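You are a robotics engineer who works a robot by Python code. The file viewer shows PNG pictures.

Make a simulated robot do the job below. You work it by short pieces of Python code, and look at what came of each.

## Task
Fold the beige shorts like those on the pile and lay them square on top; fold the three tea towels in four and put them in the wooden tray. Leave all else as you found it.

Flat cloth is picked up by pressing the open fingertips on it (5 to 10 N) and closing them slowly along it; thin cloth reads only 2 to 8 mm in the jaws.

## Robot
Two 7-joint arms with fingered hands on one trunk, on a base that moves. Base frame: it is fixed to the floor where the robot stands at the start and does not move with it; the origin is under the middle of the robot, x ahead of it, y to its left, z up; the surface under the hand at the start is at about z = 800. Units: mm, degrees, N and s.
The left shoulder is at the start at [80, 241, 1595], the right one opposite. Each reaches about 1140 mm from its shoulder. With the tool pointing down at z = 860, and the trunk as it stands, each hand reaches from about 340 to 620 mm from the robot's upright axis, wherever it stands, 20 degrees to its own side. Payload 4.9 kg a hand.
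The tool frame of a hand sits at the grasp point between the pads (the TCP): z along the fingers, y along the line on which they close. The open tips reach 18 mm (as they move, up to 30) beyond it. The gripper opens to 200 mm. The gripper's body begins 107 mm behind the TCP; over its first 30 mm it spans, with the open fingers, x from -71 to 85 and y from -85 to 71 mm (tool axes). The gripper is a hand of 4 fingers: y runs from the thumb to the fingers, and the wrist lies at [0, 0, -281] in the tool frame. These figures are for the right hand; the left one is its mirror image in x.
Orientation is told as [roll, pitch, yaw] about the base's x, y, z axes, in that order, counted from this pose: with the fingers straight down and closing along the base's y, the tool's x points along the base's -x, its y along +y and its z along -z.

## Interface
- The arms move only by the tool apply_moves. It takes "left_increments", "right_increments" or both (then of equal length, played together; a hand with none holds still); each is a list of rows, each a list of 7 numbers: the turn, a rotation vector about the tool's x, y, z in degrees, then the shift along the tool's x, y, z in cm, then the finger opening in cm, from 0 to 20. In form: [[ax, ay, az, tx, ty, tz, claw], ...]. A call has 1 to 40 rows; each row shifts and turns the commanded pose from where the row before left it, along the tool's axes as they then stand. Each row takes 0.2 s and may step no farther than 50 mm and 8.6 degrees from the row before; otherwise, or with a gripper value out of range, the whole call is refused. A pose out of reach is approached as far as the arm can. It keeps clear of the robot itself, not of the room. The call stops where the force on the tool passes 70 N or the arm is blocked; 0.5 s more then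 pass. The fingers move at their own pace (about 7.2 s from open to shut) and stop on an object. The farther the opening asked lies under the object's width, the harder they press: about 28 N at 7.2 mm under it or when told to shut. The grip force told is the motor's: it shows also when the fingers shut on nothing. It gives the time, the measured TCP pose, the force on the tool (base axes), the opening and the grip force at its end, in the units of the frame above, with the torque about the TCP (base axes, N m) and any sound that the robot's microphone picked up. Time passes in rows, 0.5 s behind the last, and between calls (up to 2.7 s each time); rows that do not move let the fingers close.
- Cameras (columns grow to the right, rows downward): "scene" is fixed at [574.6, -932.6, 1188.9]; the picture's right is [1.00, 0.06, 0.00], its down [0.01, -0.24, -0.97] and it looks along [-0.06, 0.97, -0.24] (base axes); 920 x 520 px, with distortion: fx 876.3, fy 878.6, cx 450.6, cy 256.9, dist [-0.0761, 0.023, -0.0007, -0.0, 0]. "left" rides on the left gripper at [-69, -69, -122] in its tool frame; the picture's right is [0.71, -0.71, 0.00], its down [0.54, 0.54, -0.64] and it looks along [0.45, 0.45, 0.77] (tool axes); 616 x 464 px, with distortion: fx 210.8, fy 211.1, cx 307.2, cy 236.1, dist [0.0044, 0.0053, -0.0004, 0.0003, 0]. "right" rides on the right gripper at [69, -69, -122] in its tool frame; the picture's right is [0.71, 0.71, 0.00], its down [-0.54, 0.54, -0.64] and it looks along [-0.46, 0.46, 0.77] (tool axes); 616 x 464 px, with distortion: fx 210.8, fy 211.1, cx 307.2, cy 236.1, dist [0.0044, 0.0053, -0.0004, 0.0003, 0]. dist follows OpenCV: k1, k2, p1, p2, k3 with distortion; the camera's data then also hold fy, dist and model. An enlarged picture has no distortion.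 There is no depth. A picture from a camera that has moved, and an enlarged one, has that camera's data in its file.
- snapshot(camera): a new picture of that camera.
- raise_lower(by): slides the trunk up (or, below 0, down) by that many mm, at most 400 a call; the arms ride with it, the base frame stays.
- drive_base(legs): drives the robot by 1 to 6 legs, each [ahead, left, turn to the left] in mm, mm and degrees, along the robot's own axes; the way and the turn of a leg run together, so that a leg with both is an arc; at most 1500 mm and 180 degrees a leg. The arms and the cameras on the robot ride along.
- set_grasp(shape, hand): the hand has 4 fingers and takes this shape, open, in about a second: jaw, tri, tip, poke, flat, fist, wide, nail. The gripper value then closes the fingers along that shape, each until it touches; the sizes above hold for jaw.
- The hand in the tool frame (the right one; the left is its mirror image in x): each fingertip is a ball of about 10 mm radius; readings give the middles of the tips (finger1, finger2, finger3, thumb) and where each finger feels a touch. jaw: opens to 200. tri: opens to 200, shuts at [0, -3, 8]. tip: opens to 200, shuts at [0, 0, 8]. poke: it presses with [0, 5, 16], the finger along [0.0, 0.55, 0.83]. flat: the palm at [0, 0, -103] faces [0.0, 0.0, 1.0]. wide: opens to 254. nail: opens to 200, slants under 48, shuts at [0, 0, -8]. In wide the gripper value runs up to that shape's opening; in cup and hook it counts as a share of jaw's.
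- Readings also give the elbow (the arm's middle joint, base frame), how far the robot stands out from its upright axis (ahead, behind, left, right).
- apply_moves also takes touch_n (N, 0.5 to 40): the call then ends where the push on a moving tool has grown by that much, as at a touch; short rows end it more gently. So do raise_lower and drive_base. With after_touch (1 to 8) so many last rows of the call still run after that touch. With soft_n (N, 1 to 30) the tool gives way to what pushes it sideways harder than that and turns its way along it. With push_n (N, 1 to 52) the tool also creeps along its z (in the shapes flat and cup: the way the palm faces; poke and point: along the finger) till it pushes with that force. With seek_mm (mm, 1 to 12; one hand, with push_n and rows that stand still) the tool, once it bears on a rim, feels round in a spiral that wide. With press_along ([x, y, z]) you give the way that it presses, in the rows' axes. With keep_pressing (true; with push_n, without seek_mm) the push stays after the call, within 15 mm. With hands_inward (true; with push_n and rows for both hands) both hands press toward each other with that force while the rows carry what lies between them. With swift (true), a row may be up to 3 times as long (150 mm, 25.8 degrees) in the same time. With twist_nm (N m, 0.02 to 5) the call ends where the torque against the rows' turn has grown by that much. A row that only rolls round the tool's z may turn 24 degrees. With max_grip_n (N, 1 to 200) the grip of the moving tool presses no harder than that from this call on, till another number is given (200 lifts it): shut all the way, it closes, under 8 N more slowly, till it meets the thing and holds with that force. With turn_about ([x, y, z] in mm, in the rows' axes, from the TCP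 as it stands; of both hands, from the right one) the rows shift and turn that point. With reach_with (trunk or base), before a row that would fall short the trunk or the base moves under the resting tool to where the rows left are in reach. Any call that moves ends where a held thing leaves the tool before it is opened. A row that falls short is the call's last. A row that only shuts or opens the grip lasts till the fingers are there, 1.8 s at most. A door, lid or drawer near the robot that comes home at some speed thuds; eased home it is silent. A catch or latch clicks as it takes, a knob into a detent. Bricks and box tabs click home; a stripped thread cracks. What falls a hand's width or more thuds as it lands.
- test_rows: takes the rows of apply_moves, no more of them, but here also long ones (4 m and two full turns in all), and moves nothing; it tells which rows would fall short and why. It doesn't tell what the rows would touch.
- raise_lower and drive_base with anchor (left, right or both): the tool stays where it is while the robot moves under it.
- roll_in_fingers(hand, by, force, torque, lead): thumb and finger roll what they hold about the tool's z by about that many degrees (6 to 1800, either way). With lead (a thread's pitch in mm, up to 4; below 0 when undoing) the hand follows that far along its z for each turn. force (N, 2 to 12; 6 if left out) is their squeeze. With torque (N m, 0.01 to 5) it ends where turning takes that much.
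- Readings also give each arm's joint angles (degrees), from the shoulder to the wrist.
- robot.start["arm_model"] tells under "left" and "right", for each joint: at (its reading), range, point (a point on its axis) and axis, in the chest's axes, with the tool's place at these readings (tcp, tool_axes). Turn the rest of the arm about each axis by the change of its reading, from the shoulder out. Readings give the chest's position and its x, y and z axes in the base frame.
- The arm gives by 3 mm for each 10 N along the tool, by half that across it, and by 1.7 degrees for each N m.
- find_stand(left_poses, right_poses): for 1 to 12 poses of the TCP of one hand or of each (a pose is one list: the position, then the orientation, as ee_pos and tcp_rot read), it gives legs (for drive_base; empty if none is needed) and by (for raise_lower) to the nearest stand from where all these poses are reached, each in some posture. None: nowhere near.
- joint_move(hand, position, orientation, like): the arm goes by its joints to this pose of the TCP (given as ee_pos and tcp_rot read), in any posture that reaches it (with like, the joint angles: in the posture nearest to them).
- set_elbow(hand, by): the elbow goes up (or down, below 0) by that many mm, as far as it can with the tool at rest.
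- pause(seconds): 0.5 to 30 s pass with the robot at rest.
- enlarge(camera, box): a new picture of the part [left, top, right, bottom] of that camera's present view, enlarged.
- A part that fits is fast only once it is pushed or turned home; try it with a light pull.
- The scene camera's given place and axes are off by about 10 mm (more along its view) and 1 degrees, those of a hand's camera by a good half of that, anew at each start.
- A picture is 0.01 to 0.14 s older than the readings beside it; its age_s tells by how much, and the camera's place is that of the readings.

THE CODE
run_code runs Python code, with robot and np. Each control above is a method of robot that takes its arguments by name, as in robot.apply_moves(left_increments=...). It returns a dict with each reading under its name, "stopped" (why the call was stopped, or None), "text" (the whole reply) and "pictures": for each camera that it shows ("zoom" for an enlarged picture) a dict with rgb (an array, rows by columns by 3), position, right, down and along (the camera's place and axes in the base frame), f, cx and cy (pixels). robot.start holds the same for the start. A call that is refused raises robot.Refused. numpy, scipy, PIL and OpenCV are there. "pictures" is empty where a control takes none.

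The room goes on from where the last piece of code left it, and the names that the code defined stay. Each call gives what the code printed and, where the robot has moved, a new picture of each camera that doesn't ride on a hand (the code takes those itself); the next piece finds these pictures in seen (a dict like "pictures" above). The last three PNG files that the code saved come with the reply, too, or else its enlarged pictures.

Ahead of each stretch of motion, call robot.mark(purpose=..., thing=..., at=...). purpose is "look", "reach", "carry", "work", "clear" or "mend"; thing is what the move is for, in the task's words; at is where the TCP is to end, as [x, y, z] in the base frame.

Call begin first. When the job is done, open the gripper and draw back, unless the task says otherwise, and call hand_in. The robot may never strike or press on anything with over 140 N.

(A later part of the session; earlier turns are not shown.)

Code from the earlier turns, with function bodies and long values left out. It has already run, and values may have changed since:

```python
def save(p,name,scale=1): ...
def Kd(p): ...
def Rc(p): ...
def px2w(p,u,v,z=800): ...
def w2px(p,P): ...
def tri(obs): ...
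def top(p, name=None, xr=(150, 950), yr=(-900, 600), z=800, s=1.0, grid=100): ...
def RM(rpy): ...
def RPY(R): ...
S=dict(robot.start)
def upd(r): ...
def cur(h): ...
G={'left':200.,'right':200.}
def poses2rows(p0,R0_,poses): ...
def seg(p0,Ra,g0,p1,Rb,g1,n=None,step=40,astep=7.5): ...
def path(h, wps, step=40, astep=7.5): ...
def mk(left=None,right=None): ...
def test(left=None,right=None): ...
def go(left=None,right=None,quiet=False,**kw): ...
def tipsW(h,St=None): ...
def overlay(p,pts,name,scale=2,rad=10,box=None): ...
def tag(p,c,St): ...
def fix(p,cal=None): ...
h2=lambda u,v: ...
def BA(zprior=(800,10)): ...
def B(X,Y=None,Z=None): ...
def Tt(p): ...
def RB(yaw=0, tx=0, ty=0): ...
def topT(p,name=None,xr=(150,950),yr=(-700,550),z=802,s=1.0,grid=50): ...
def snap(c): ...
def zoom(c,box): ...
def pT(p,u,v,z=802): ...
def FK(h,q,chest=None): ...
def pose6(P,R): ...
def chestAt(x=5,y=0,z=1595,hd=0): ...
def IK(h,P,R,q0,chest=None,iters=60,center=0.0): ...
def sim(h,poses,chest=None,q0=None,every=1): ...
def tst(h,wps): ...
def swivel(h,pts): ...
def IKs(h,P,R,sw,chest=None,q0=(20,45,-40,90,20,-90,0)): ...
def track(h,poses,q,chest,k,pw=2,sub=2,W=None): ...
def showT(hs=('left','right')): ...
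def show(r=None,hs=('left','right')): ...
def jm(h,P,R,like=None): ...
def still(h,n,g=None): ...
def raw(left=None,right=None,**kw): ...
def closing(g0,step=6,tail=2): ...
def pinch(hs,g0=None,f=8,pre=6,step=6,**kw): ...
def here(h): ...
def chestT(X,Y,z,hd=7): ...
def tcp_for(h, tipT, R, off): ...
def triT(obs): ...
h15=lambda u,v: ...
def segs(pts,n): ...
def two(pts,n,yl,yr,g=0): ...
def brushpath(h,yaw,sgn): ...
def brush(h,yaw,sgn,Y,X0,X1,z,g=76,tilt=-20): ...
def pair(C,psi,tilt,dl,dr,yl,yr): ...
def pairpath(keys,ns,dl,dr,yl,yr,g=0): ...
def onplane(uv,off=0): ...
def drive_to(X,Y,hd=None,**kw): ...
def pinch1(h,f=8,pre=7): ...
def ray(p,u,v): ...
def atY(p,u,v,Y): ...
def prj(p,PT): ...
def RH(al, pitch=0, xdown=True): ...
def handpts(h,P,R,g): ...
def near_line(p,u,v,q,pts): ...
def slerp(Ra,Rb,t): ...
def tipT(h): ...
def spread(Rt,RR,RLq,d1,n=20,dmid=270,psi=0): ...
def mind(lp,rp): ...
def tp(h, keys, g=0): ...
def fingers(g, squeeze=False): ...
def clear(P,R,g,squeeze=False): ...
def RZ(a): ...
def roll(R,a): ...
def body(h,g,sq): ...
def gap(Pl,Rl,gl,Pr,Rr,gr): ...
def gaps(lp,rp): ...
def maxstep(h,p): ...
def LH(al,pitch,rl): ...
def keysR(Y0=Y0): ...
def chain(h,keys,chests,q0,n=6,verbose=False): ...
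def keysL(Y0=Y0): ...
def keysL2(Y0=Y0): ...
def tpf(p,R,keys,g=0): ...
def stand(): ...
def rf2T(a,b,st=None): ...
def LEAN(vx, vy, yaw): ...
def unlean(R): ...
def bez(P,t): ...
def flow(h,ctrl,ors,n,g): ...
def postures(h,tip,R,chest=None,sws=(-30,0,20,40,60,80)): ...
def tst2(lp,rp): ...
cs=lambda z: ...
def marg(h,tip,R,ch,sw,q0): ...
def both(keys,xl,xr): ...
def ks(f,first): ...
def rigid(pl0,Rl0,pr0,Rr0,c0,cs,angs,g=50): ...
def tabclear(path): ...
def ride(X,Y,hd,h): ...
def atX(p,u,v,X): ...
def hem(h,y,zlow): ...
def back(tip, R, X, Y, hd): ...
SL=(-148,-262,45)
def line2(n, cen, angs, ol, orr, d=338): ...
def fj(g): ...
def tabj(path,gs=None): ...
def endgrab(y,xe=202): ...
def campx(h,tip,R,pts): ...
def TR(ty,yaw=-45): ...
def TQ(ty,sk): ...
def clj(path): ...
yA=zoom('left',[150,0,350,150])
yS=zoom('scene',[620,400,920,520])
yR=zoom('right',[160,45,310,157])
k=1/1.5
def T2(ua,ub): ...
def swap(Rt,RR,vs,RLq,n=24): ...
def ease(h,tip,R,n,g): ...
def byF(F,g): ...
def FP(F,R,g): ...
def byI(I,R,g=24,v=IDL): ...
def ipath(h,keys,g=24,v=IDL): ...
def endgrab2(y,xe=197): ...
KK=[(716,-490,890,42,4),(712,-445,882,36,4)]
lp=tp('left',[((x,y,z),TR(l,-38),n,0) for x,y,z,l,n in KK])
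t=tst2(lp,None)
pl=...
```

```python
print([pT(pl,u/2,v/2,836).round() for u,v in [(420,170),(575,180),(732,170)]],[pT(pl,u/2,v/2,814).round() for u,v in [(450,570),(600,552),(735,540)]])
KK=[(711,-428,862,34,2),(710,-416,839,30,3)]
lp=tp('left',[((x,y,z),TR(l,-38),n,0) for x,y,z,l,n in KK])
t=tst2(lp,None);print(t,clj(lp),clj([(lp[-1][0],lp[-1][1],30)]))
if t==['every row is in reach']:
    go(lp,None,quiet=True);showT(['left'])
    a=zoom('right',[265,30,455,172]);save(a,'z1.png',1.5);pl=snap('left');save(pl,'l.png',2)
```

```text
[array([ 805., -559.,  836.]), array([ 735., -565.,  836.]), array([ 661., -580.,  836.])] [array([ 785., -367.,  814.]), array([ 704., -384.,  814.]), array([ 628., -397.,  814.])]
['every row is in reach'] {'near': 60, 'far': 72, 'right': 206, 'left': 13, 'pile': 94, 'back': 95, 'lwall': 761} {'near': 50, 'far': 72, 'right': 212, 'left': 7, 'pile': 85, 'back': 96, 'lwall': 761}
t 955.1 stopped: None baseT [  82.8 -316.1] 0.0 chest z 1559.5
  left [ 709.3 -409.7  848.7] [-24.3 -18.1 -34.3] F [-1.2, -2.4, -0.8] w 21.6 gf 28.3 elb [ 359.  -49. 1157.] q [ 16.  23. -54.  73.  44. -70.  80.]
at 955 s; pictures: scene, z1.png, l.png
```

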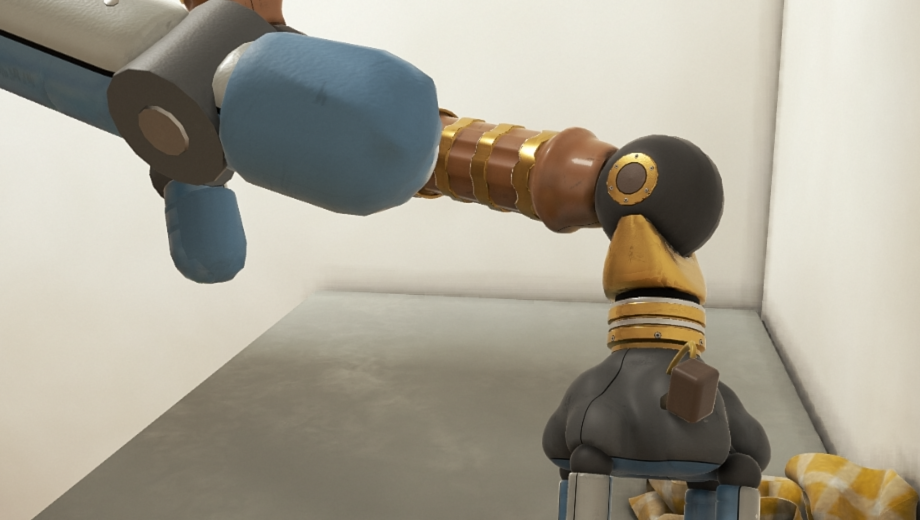

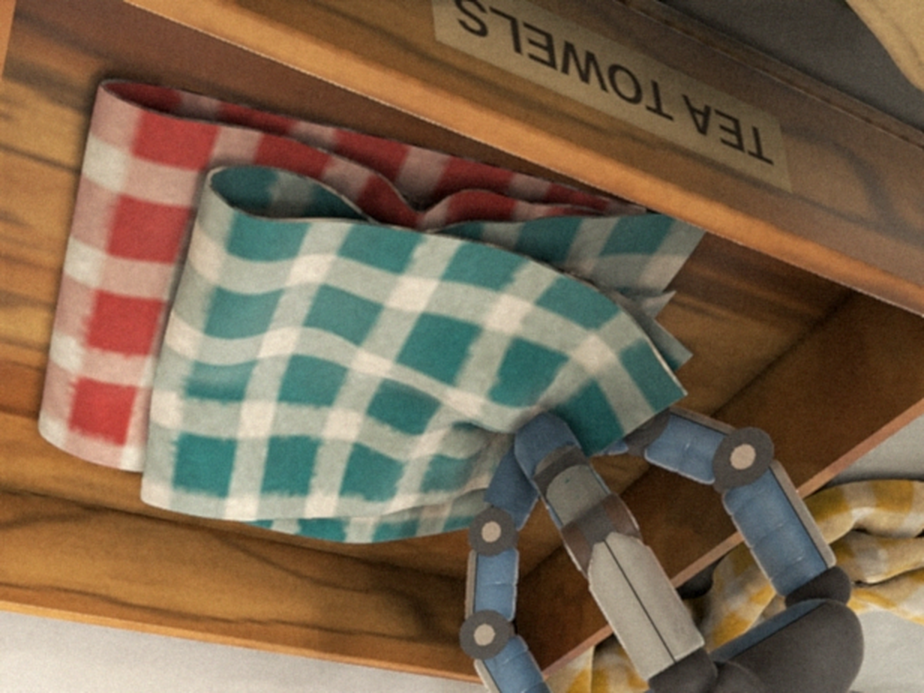

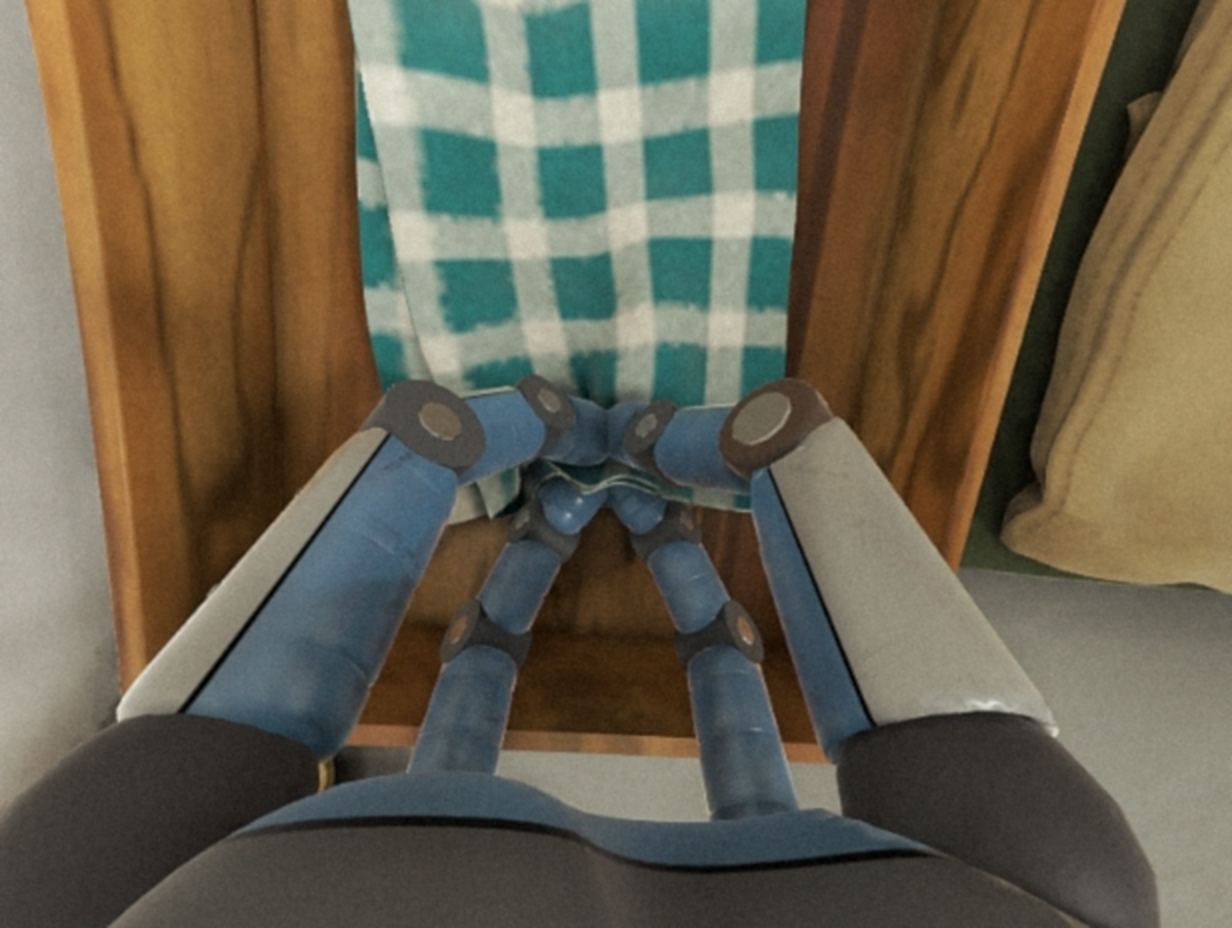

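```python
lp=tp('left',[((708,-400,840),TR(16,-38),3,26),((706,-380,846),TR(3,-38),3,26),((705,-372,880),TR(3,-38),3,26),((708,-400,985),TR(18,-40),5,60)])
t=tst2(lp,None);print(t,[clj([p])['left'] for p in lp])
if t==['every row is in reach'] and clj(lp)['left']>=4:
    robot.mark(purpose='clear',thing='green tea towel',at=list(map(float,B(708,-400,985))))
    raw(left=still('left',3,26));print(S['left_fingertips'])
    go(lp,None,quiet=True);showT(['left'])
    a=zoom('right',[265,30,455,172]);save(a,'z1.png',1.5);pl=snap('left');save(pl,'l.png',2)
```

```text
['every row is in reach'] [9, 6, 5, 6, 9, 10, 15, 19, 24, 30, 49, 69, 89, 109]
t 956.5 stopped: None baseT [  82.9 -316. ] 0.0 chest z 1559.5
  left [ 709.4 -409.8  849.1] [-24.3 -18.2 -34.3] F [-1.2, -2.3, -0.6] w 25.9 gf 0.1 elb [ 359.  -49. 1157.] q [ 16.  23. -54.  73.  44. -70.  80.]
[[-23.3, 0.0, 8.8], [0.2, 22.9, 9.4], [22.5, -0.3, 7.2], [0.3, -23.2, 9.4]]
t 959.8 stopped: None baseT [  82.8 -316.1] 0.0 chest z 1559.9
  left [ 708.7 -397.2  997. ] [-14.1 -11.1 -38.5] F [-0.2, -0.4, 1.0] w 61.9 gf 0.1 elb [ 403.  -39. 1182.] q [ 16.  30. -56.  91.  38. -94.  96.]
at 960 s; pictures: scene, z1.png, l.png
```

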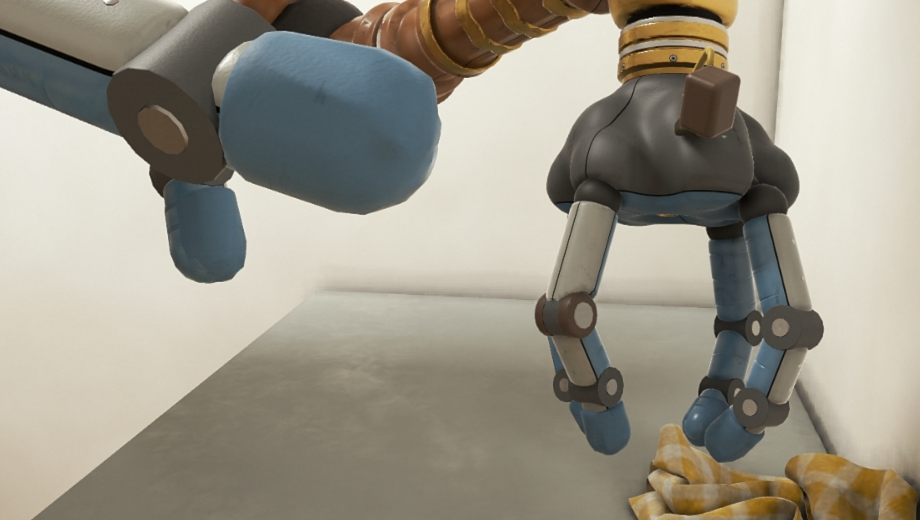

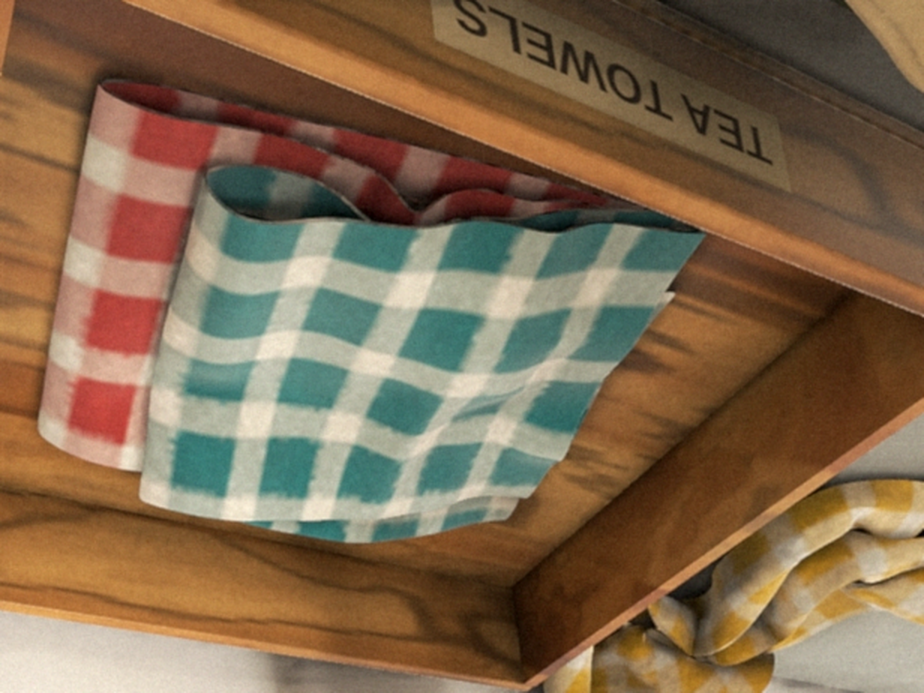

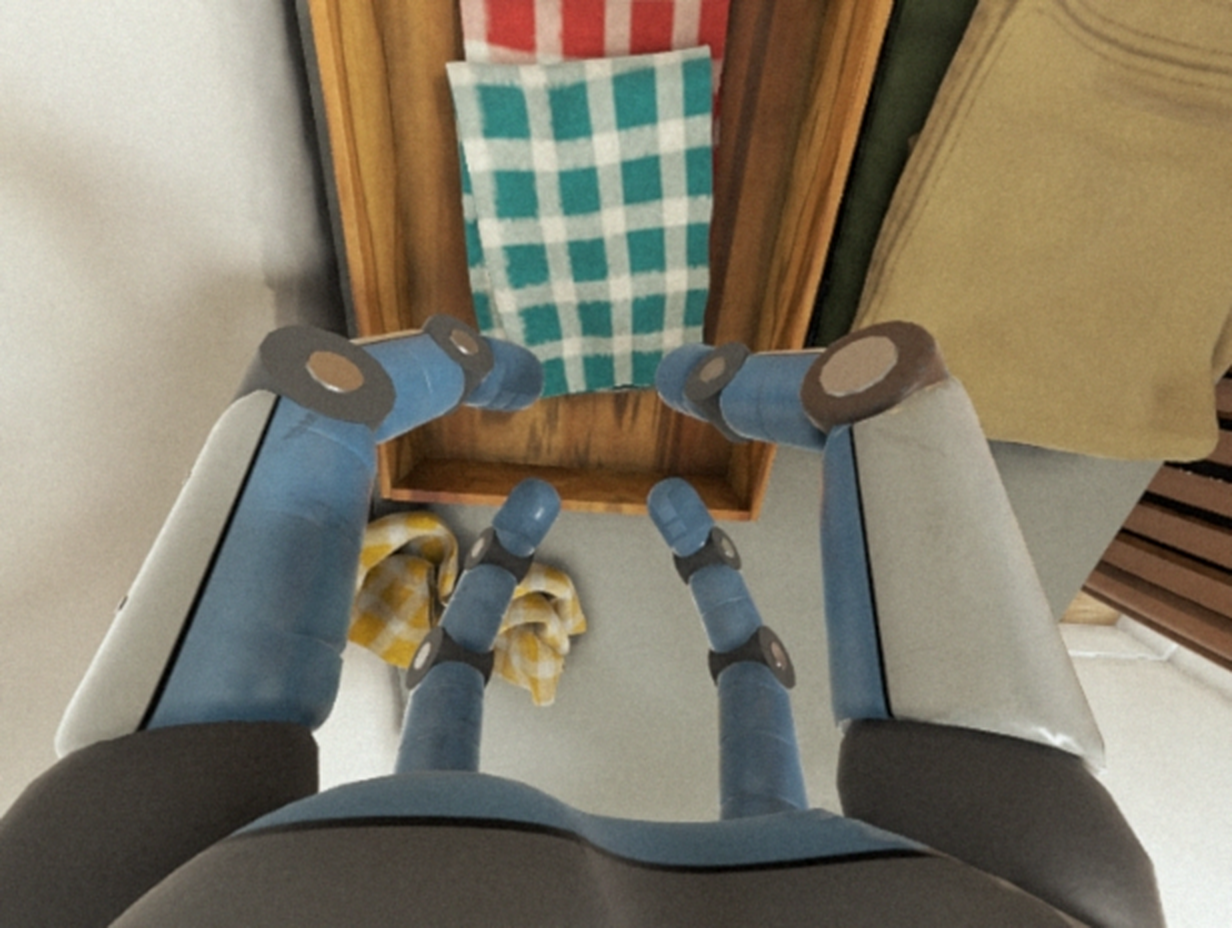

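```python
for nm,obs in [('tube end top',[(yA,590*k,410*k),(yS,150,210),(yR,825*k,465*k)]),('tube cross',[(yA,635*k,250*k),(yS,145,295),(yR,715*k,398*k)]),('tube base',[(yA,645*k,90*k),(yR,600*k,345*k)]),
  ('corner3',[(yA,490*k,480*k)]),('ridge2',[(yA,400*k,100*k),(yS,400,388),(yR,550*k,490*k)])]:
    print(nm,triT(obs) if len(obs)>1 else pT(*obs[0]))
yL=zoom('left',[165,240,315,360]);save(yL,'z1.png',1.5)
ps=zoom('scene',[620,400,920,520]);save(ps,'z2.png')
```

```text
tube end top (array([734., -98., 859.]), array([1.6, 3.3, 4. ]))
tube cross (array([ 737., -135.,  852.]), array([3.3, 3. , 0.6]))
tube base (array([ 751., -165.,  844.]), array([1.9, 1.9]))
corner3 [765.3 -79.3 802. ]
ridge2 (array([ 807., -142.,  837.]), array([2.1, 5.7, 6.8]))
at 960 s; pictures: z1.png, z2.png
```

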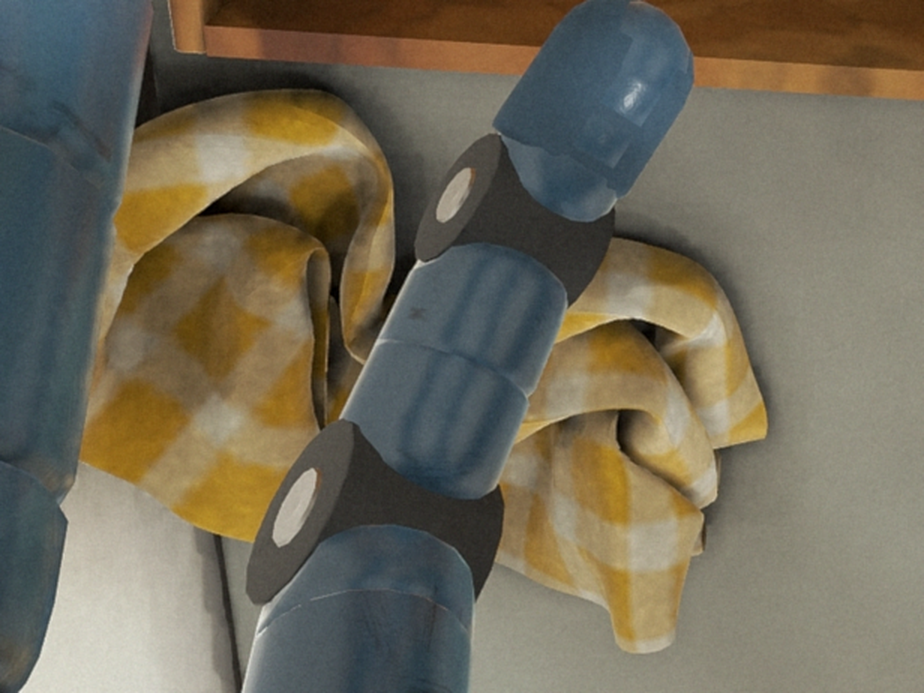

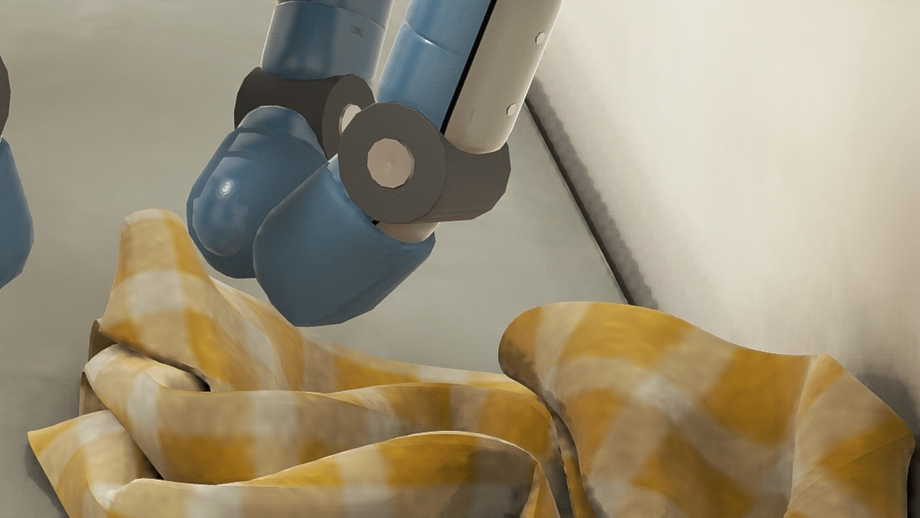

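```python
robot.mark(purpose='reach',thing='yellow tea towel',at=list(map(float,B(736,-116,850))))
upd(robot.set_grasp(shape='tip',hand='left'));G['left']=200
Rg=RB(-85)
lp=flow('left',[(705,-250,1020),(736,-116,1000),(736,-116,900)],[(0,-10,-60),(0,0,-85),(0,0,-85)],24,50)
t=tst2(lp,None);gs=[max(50,200-5.6*i) for i in range(len(lp))];print(t,[clear(p[0],p[1],g) for p,g in zip(lp,gs)][::3])
if t==['every row is in reach']:
    go(lp,None,quiet=True);showT(['left'])
    a=zoom('left',[200,90,420,255]);save(a,'z1.png',1.5)
    b=zoom('scene',[570,320,920,520]);save(b,'z2.png')
    for s in (1,-1):
        q=np.array([736+35*s,-116+3*s,842]);print(np.round(prj(a,q))*1.5,np.round(prj(b,q)))
```

```text
['every row is in reach'] [{}, {}, {}, {}, {}, {}, {}, {}]
t 965.9 stopped: None baseT [  82.9 -316. ] 0.0 chest z 1560.3
  left [ 735.7 -115.8  911.8] [  0.2  -0.1 -85.1] F [-1.8, -0.2, 1.0] w 49.8 gf 0.2 elb [ 365.   80. 1190.] q [ 46.  33. -76.  88.  32. -95.  36.]
[334.5 492. ] [364. 338.]
[546. 297.] [158. 331.]
at 966 s; pictures: scene, z1.png, z2.png
```

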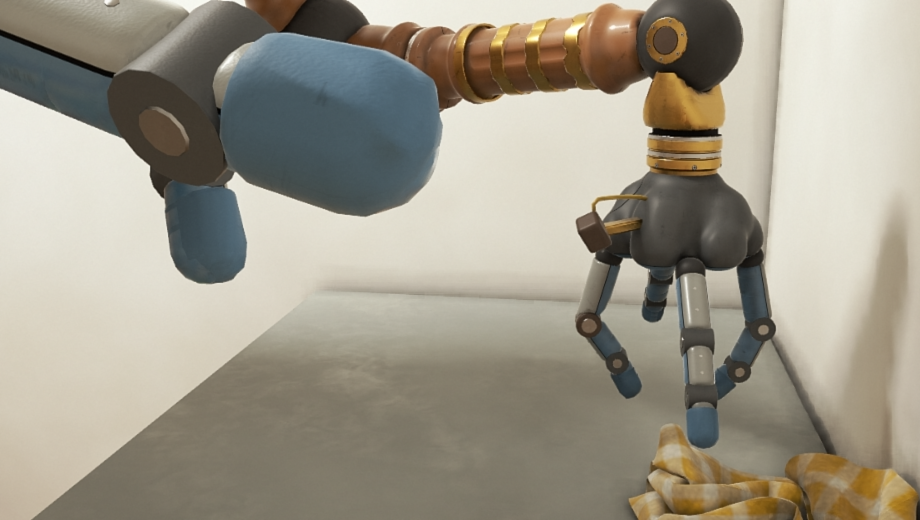

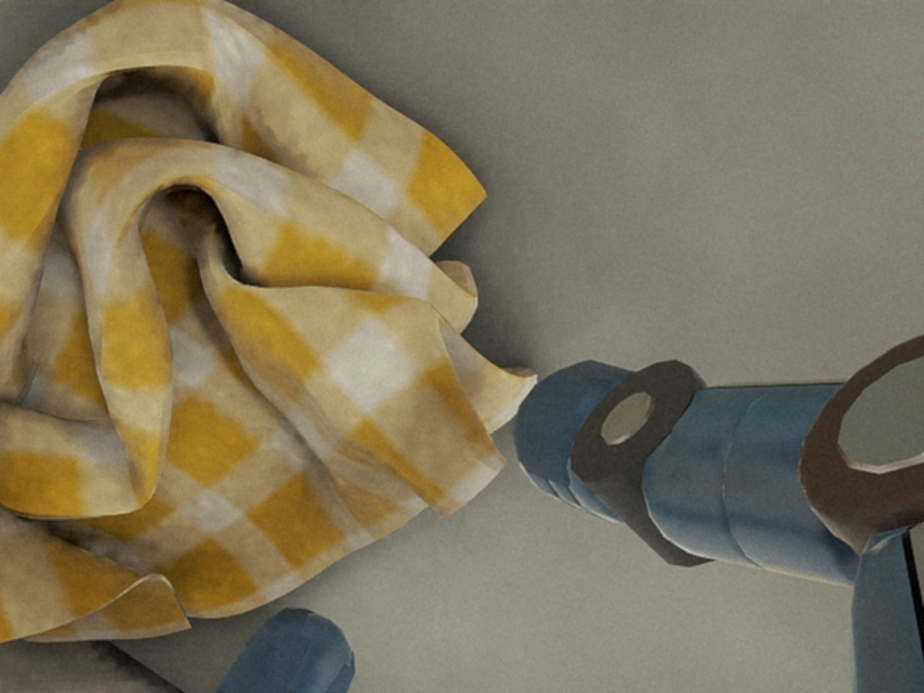

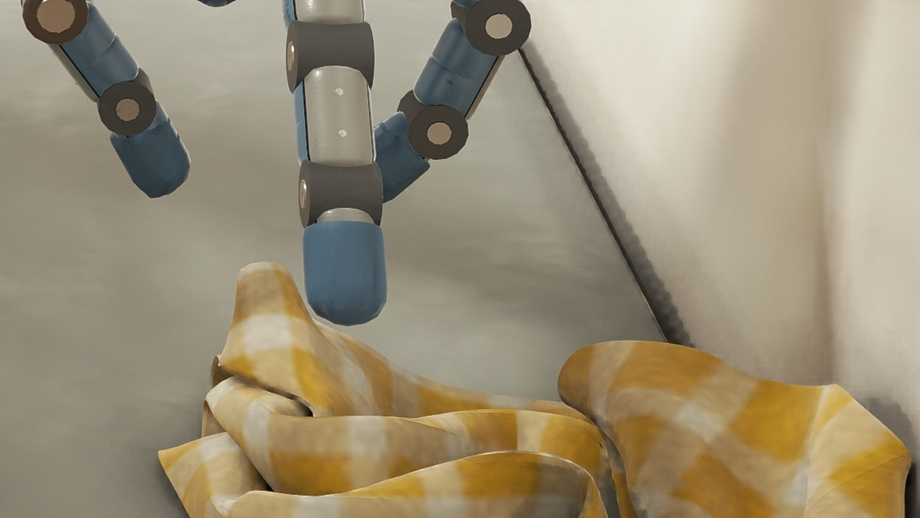

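```python
c=(737,-120)
go(tp('left',[((*c,855),Rg,3,50),((*c,830),Rg,2,50),((*c,830),Rg,1,24),((*c,830),Rg,2,0),((*c,830),Rg,1,0)]),quiet=True);showT(['left']);print(S['left_fingertips'])
if not S['stopped']:
    robot.mark(purpose='carry',thing='yellow tea towel',at=list(map(float,B(690,-130,1120))))
    go(tp('left',[((735,-120,870),Rg,2,0),((690,-130,1120),RB(-80,15,0),9,0)]),quiet=True);showT(['left']);print(S['left_fingertips'])
    pl=snap('left');save(pl,'l.png',2)
```

```text
t 969.2 stopped: None baseT [  82.9 -316. ] 0.0 chest z 1560.1
  left [ 737.2 -120.3  842.3] [  0.1  -0.1 -85. ] F [0.7, -1.4, 1.0] w 16.1 gf 28.1 elb [ 366.   64. 1184.] q [ 43.  32. -77.  78.  31. -86.  34.]
[[-119.3, 0.8, 5.1], [0.7, 6.6, 1.4], [124.9, 0.0, 3.5], [-0.3, -11.0, 3.9]]
t 972.5 stopped: None baseT [  82.8 -316.1] 0.0 chest z 1559.3
  left [ 688.4 -129.4 1131. ] [ 14.6  -2.6 -80. ] F [0.7, -0.2, -0.3] w 16.1 gf 28.0 elb [ 356.  136. 1213.] q [  55.   38.  -80.  124.   33. -111.   55.]
[[-115.3, -0.2, 5.8], [-0.1, 7.1, 1.7], [114.4, -0.2, 5.9], [-0.3, -11.0, 3.9]]
at 973 s; pictures: scene, l.png
```

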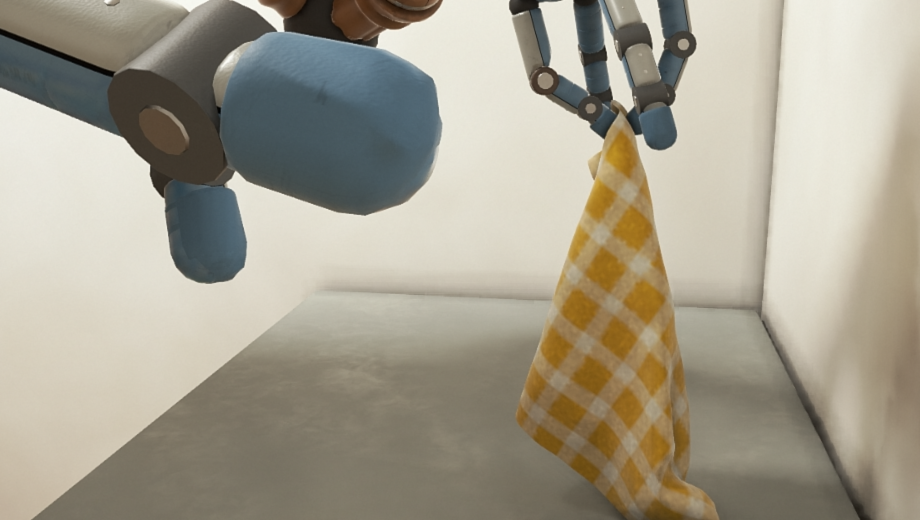

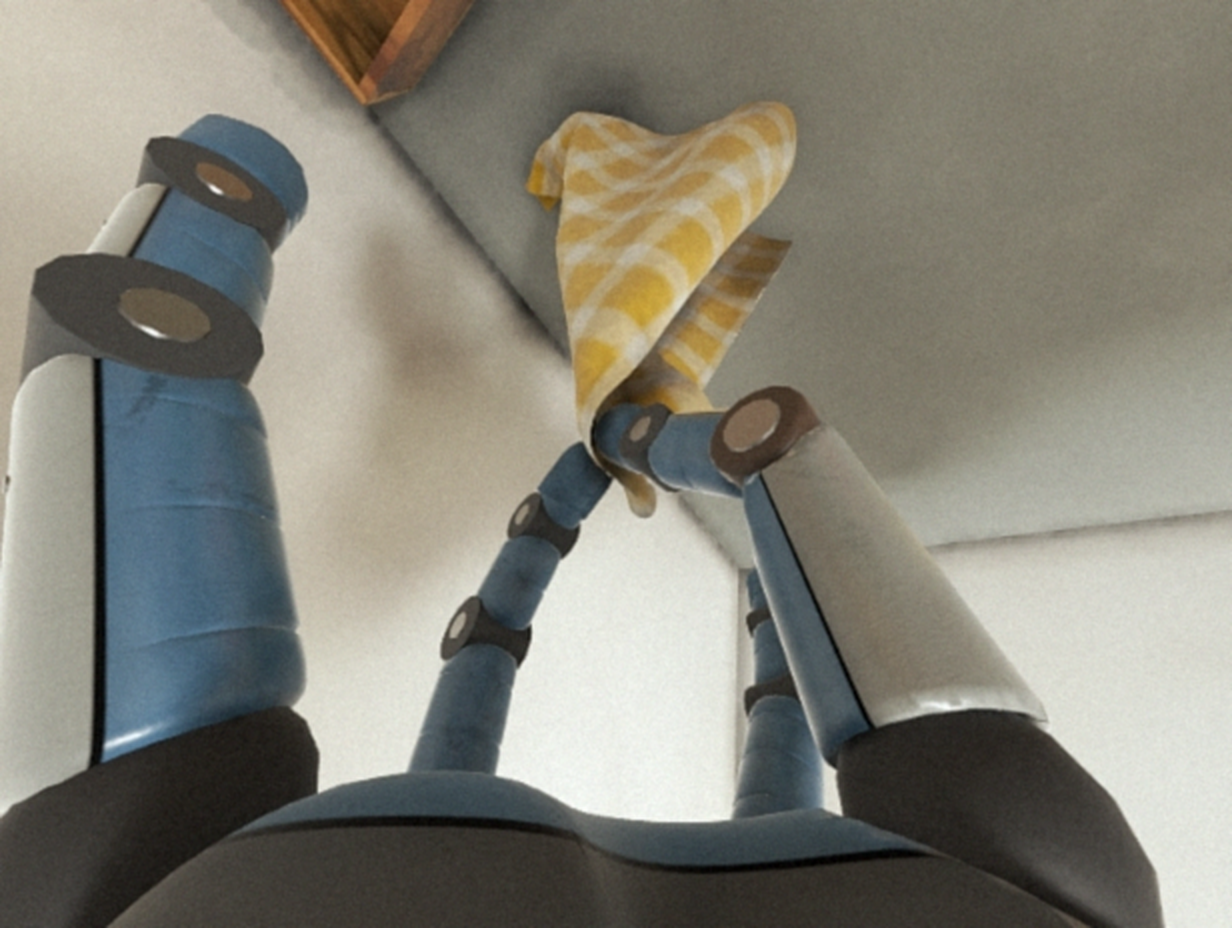

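```python
robot.mark(purpose='carry',thing='yellow tea towel',at=list(map(float,B(460,70,1450))))
upd(robot.raise_lower(by=160))
drive_to(*SL)
lp=ease('left',(460,70,1440),RB(-35,32,5),16,0)
rp=tp('right',[((410,-170,1130),RH(112,40,False),9,45),((395,-160,1050),RH(106,8,False),7,45)])
t=tst2(lp,rp);print(t,gaps(lp,rp));sim('left',lp,every=5);sim('right',rp,every=5)
```

```text
t 977.5 stopped: None baseT [-150.1 -261.6] 46.0 chest z 1719.4
  left [ 133.5  301.7 1291.1] [ 14.7  -2.9 -34.2] F [-1.9, -0.1, 0.1] w 16.1 gf 27.6 elb [-286.  248. 1373.] q [  55.   38.  -80.  124.   34. -111.   55.]
  right [ 409.3 -168.2 1269.2] [ 32.5 -24.2  13.7] F [-3.0, -0.8, 1.4] w 90.0 gf 0.1 elb [ 321. -732. 1613.] q [ 106.   80. -130.  142.   32.  -39.   -9.]
['every row is in reach'] [363, 359, 350, 322, 294, 267, 246, 232, 227, 239, 245, 249, 258, 270, 284, 298]
left [ 137.  299. 1293.] err 0 0 q [  54.   39.  -80.  123.   34. -111.   55.] elbT [-285.  249. 1375.]
left [ 232.  230. 1340.] err 0 0 q [  37.   41.  -71.  121.   35. -110.   66.] elbT [-199.  258. 1392.]
left [ 382.  121. 1415.] err 0 0 q [  13.   49.  -62.  112.   36. -104.   78.] elbT [ -63.  244. 1444.]
left [ 454.   69. 1450.] err 0 0 q [  3.  54. -59. 105.  35. -99.  82.] elbT [  -5.  222. 1475.]
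right [ 410. -169. 1255.] err 0 0 q [ 104.   79. -128.  138.   40.  -39.   -5.] elbT [ 328. -725. 1610.]
right [ 413. -174. 1183.] err 0 0 q [ 101.   75. -128.  120.   88.  -35.    4.] elbT [ 345. -702. 1582.]
right [ 409. -177. 1113.] err 0 0 q [ 104.   63. -132.   98.  129.  -41.  -14.] elbT [ 301. -686. 1494.]
right [ 398. -171. 1052.] err 0 0 q [ 104.   48. -133.   70.  156.  -62.  -46.] elbT [ 264. -620. 1398.]
at 978 s; pictures: scene
```

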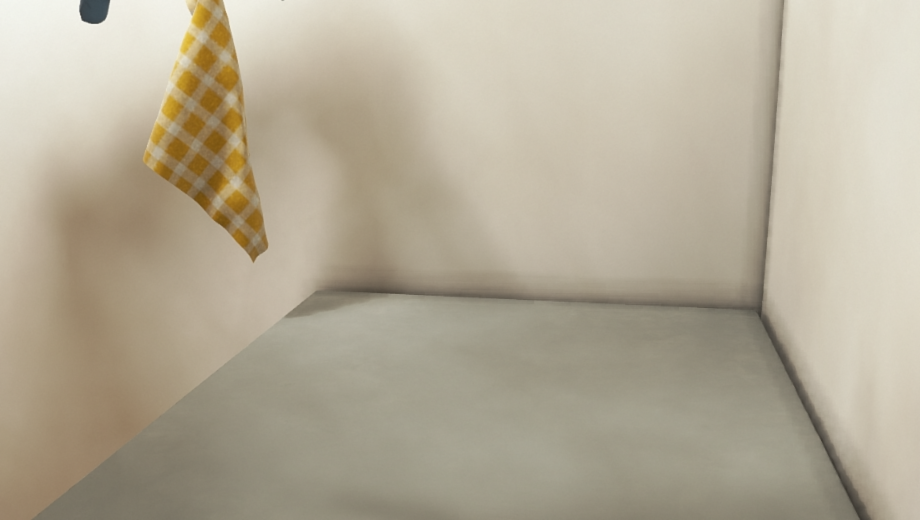

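```python
lp=ease('left',(460,70,1450),RB(-35,30,5),16,0)
go(lp,rp,quiet=True);showT()
upd(robot.pause(seconds=3))
a=zoom('right',[300,0,580,210]);save(a,'z1.png',1.5)
b=zoom('scene',[200,0,660,260]);save(b,'z2.png')
c=zoom('left',[230,40,480,280]);save(c,'z3.png',1.5)
```

```text
Traceback (most recent call last):
  File "code383", line 2, in <module>
    go(lp,rp,quiet=True);showT()
    ~~^^^^^^^^^^^^^^^^^^
  File "code3", line 47, in go
    r=upd(robot.apply_moves(**mk(left,right),**kw))
          ~~~~~~~~~~~~~~~~~^^^^^^^^^^^^^^^^^^^^^^^
Refused: row 1 steps farther than a row can; nothing moved
at 980 s; pictures: scene
```

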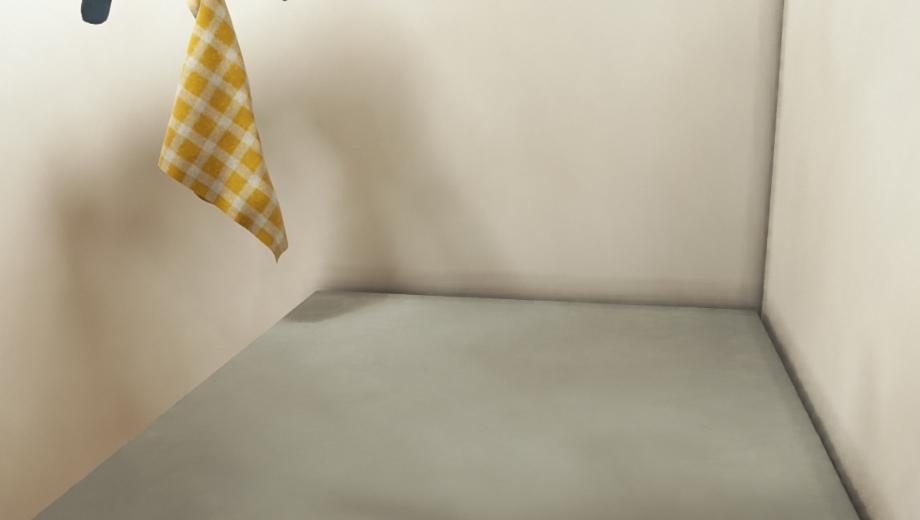

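```python
lp=ease('left',(460,70,1450),RB(-35,30,5),20,0)
rp=tp('right',[((410,-170,1130),RH(112,40,False),12,45),((395,-160,1050),RH(106,8,False),8,45)])
t=tst2(lp,rp);print(t,maxstep('left',lp),maxstep('right',rp))
if t==['every row is in reach']:
    go(lp,rp,quiet=True);showT()
    upd(robot.pause(seconds=3))
    a=zoom('right',[300,0,580,210]);save(a,'z1.png',1.5)
    b=zoom('scene',[200,0,660,260]);save(b,'z2.png')
    c=zoom('left',[230,40,480,280]);save(c,'z3.png',1.5)
```

```text
['every row is in reach'] (34, np.float64(1.6)) (11, np.float64(8.6))
t 988.3 stopped: None baseT [-149.8 -261.4] 45.9 chest z 1719.8
  left [ 457.    68.  1459.6] [ 22.4 -21.  -39.4] F [0.3, -0.9, 0.6] w 16.1 gf 28.2 elb [   4.  269. 1538.] q [  7.  64. -68. 106.  45. -95.  90.]
  right [ 400.1 -172.6 1050.9] [ -1.5  82.1 -75.5] F [-2.4, -1.3, 2.9] w 44.9 gf 0.0 elb [ 251. -623. 1392.] q [ 107.   46. -132.   72.  152.  -63.  -44.]
at 991 s; pictures: scene, z1.png, z2.png, z3.png
```

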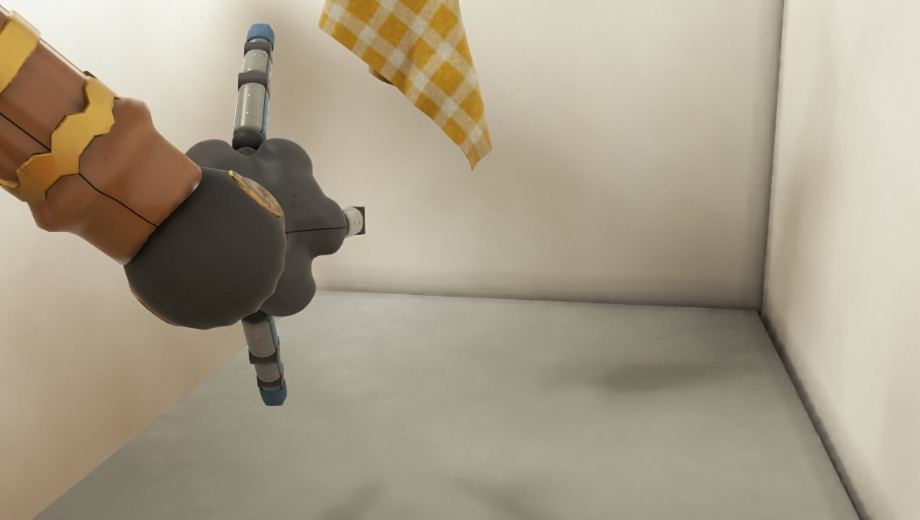

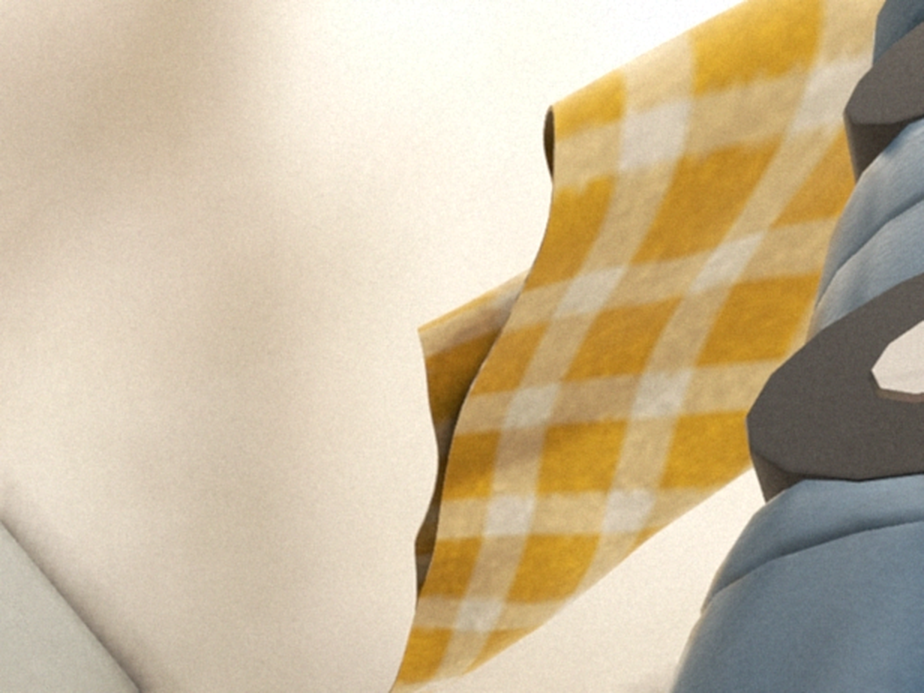

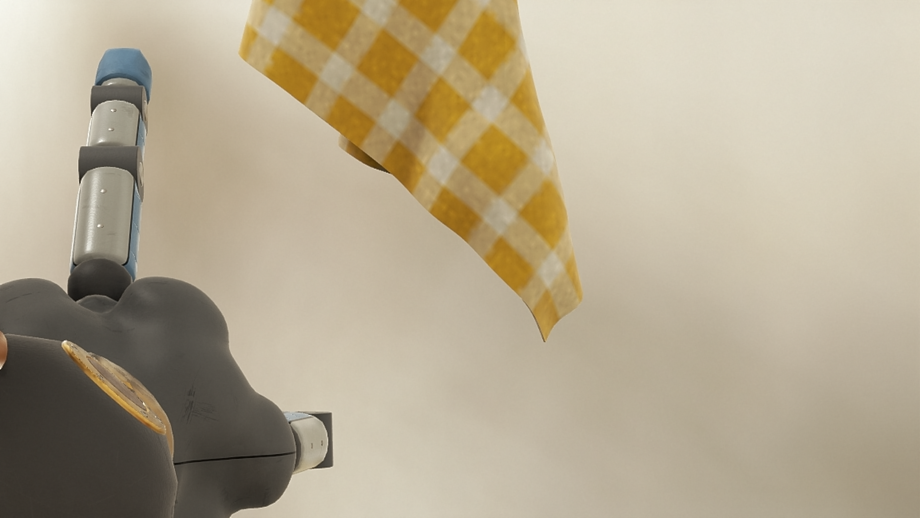

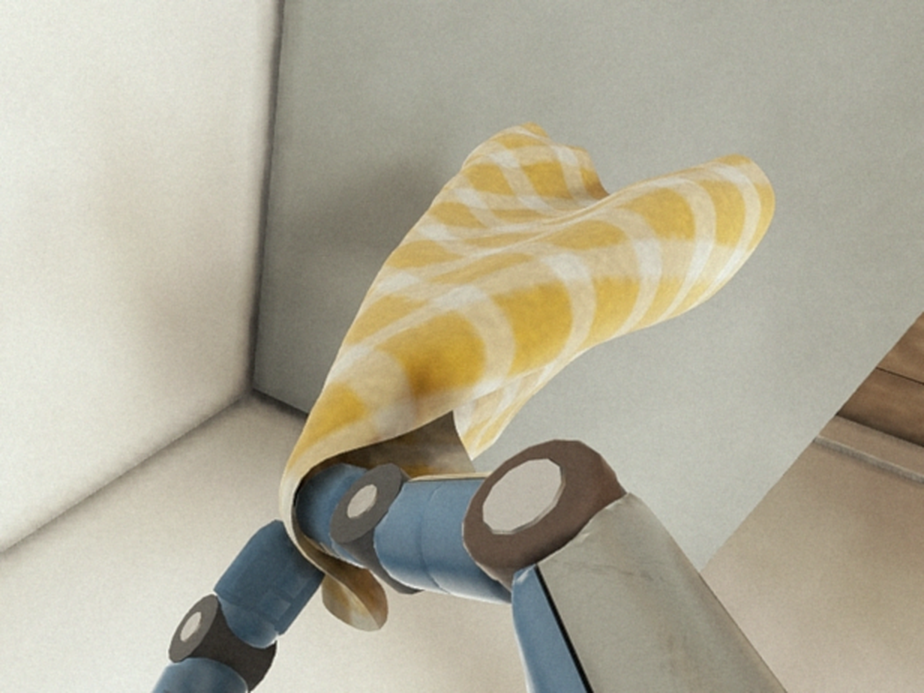

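```python
import inspect
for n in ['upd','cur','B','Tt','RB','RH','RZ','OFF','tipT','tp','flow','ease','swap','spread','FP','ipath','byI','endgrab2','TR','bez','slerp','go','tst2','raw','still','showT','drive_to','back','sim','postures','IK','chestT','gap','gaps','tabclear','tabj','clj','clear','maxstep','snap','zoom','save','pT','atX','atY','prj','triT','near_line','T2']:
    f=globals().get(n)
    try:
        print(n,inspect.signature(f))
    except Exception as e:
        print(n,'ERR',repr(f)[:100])
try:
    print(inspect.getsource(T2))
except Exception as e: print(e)
showT()
```

```text
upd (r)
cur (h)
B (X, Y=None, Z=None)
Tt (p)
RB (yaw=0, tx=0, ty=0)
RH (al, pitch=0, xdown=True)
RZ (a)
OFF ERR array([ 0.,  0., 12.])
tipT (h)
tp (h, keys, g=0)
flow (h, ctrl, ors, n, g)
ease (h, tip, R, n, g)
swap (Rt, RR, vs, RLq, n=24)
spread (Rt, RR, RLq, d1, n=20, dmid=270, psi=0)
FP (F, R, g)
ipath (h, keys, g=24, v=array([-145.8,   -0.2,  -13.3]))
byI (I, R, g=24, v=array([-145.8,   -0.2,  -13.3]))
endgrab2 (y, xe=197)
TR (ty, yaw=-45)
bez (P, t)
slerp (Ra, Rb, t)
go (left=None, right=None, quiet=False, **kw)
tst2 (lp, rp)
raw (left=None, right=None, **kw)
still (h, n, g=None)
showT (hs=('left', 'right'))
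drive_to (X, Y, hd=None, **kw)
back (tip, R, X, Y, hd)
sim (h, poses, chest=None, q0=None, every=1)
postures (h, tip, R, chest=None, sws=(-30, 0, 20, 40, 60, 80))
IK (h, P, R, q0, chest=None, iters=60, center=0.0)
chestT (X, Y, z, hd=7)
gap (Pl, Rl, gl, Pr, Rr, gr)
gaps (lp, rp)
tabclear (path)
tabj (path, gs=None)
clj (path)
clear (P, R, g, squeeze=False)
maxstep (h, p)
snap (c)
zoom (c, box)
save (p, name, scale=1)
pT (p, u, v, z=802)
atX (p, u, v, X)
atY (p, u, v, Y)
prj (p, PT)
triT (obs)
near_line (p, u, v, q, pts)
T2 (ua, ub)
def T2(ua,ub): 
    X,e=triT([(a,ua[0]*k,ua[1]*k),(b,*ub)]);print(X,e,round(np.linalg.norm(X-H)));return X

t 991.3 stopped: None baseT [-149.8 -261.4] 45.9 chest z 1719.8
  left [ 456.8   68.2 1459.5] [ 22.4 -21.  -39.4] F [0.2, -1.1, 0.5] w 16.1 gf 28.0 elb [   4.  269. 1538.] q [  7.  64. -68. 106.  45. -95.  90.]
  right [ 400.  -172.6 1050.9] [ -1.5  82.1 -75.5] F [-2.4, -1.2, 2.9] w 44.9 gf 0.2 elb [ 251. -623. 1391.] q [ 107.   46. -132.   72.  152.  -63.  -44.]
at 991 s; pictures: none, as the robot has not moved
```

```python
s=snap('scene'); save(s,'s.png')
r=snap('right'); save(r,'r.png',1.5)
```

```text
at 991 s; pictures: s.png, r.png
```

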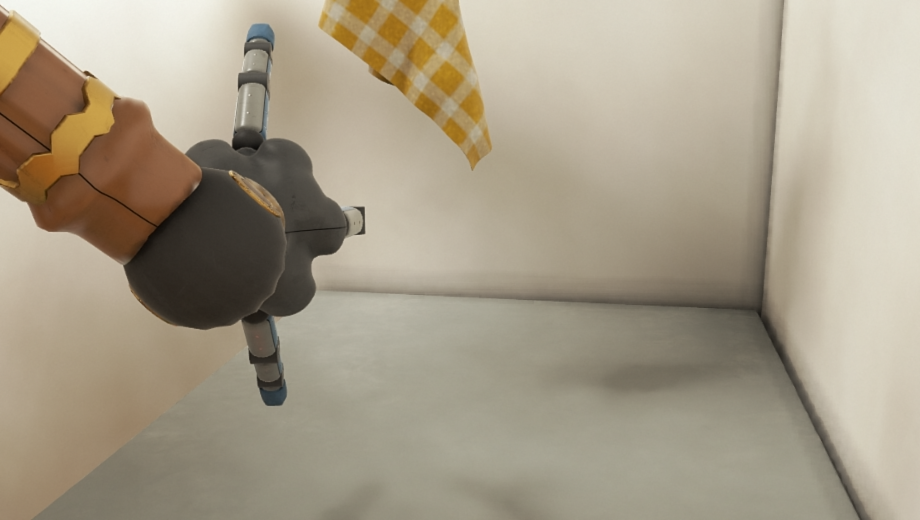

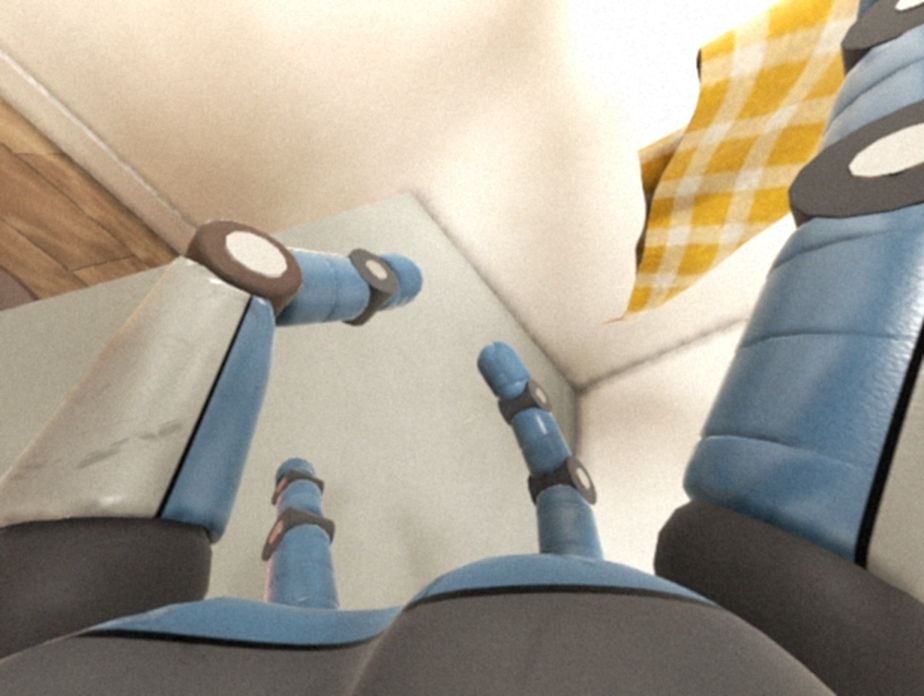

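```python
a=zoom('right',[370,0,570,230]); b=zoom('scene',[300,0,520,190]); c=snap('left')
print(a['rgb'].shape,b['rgb'].shape)
save(a,'a.png',1.5);save(b,'b.png');save(c,'c.png',1.5)
```

```text
(462, 616, 3) (518, 920, 3)
at 991 s; pictures: a.png, b.png, c.png
```

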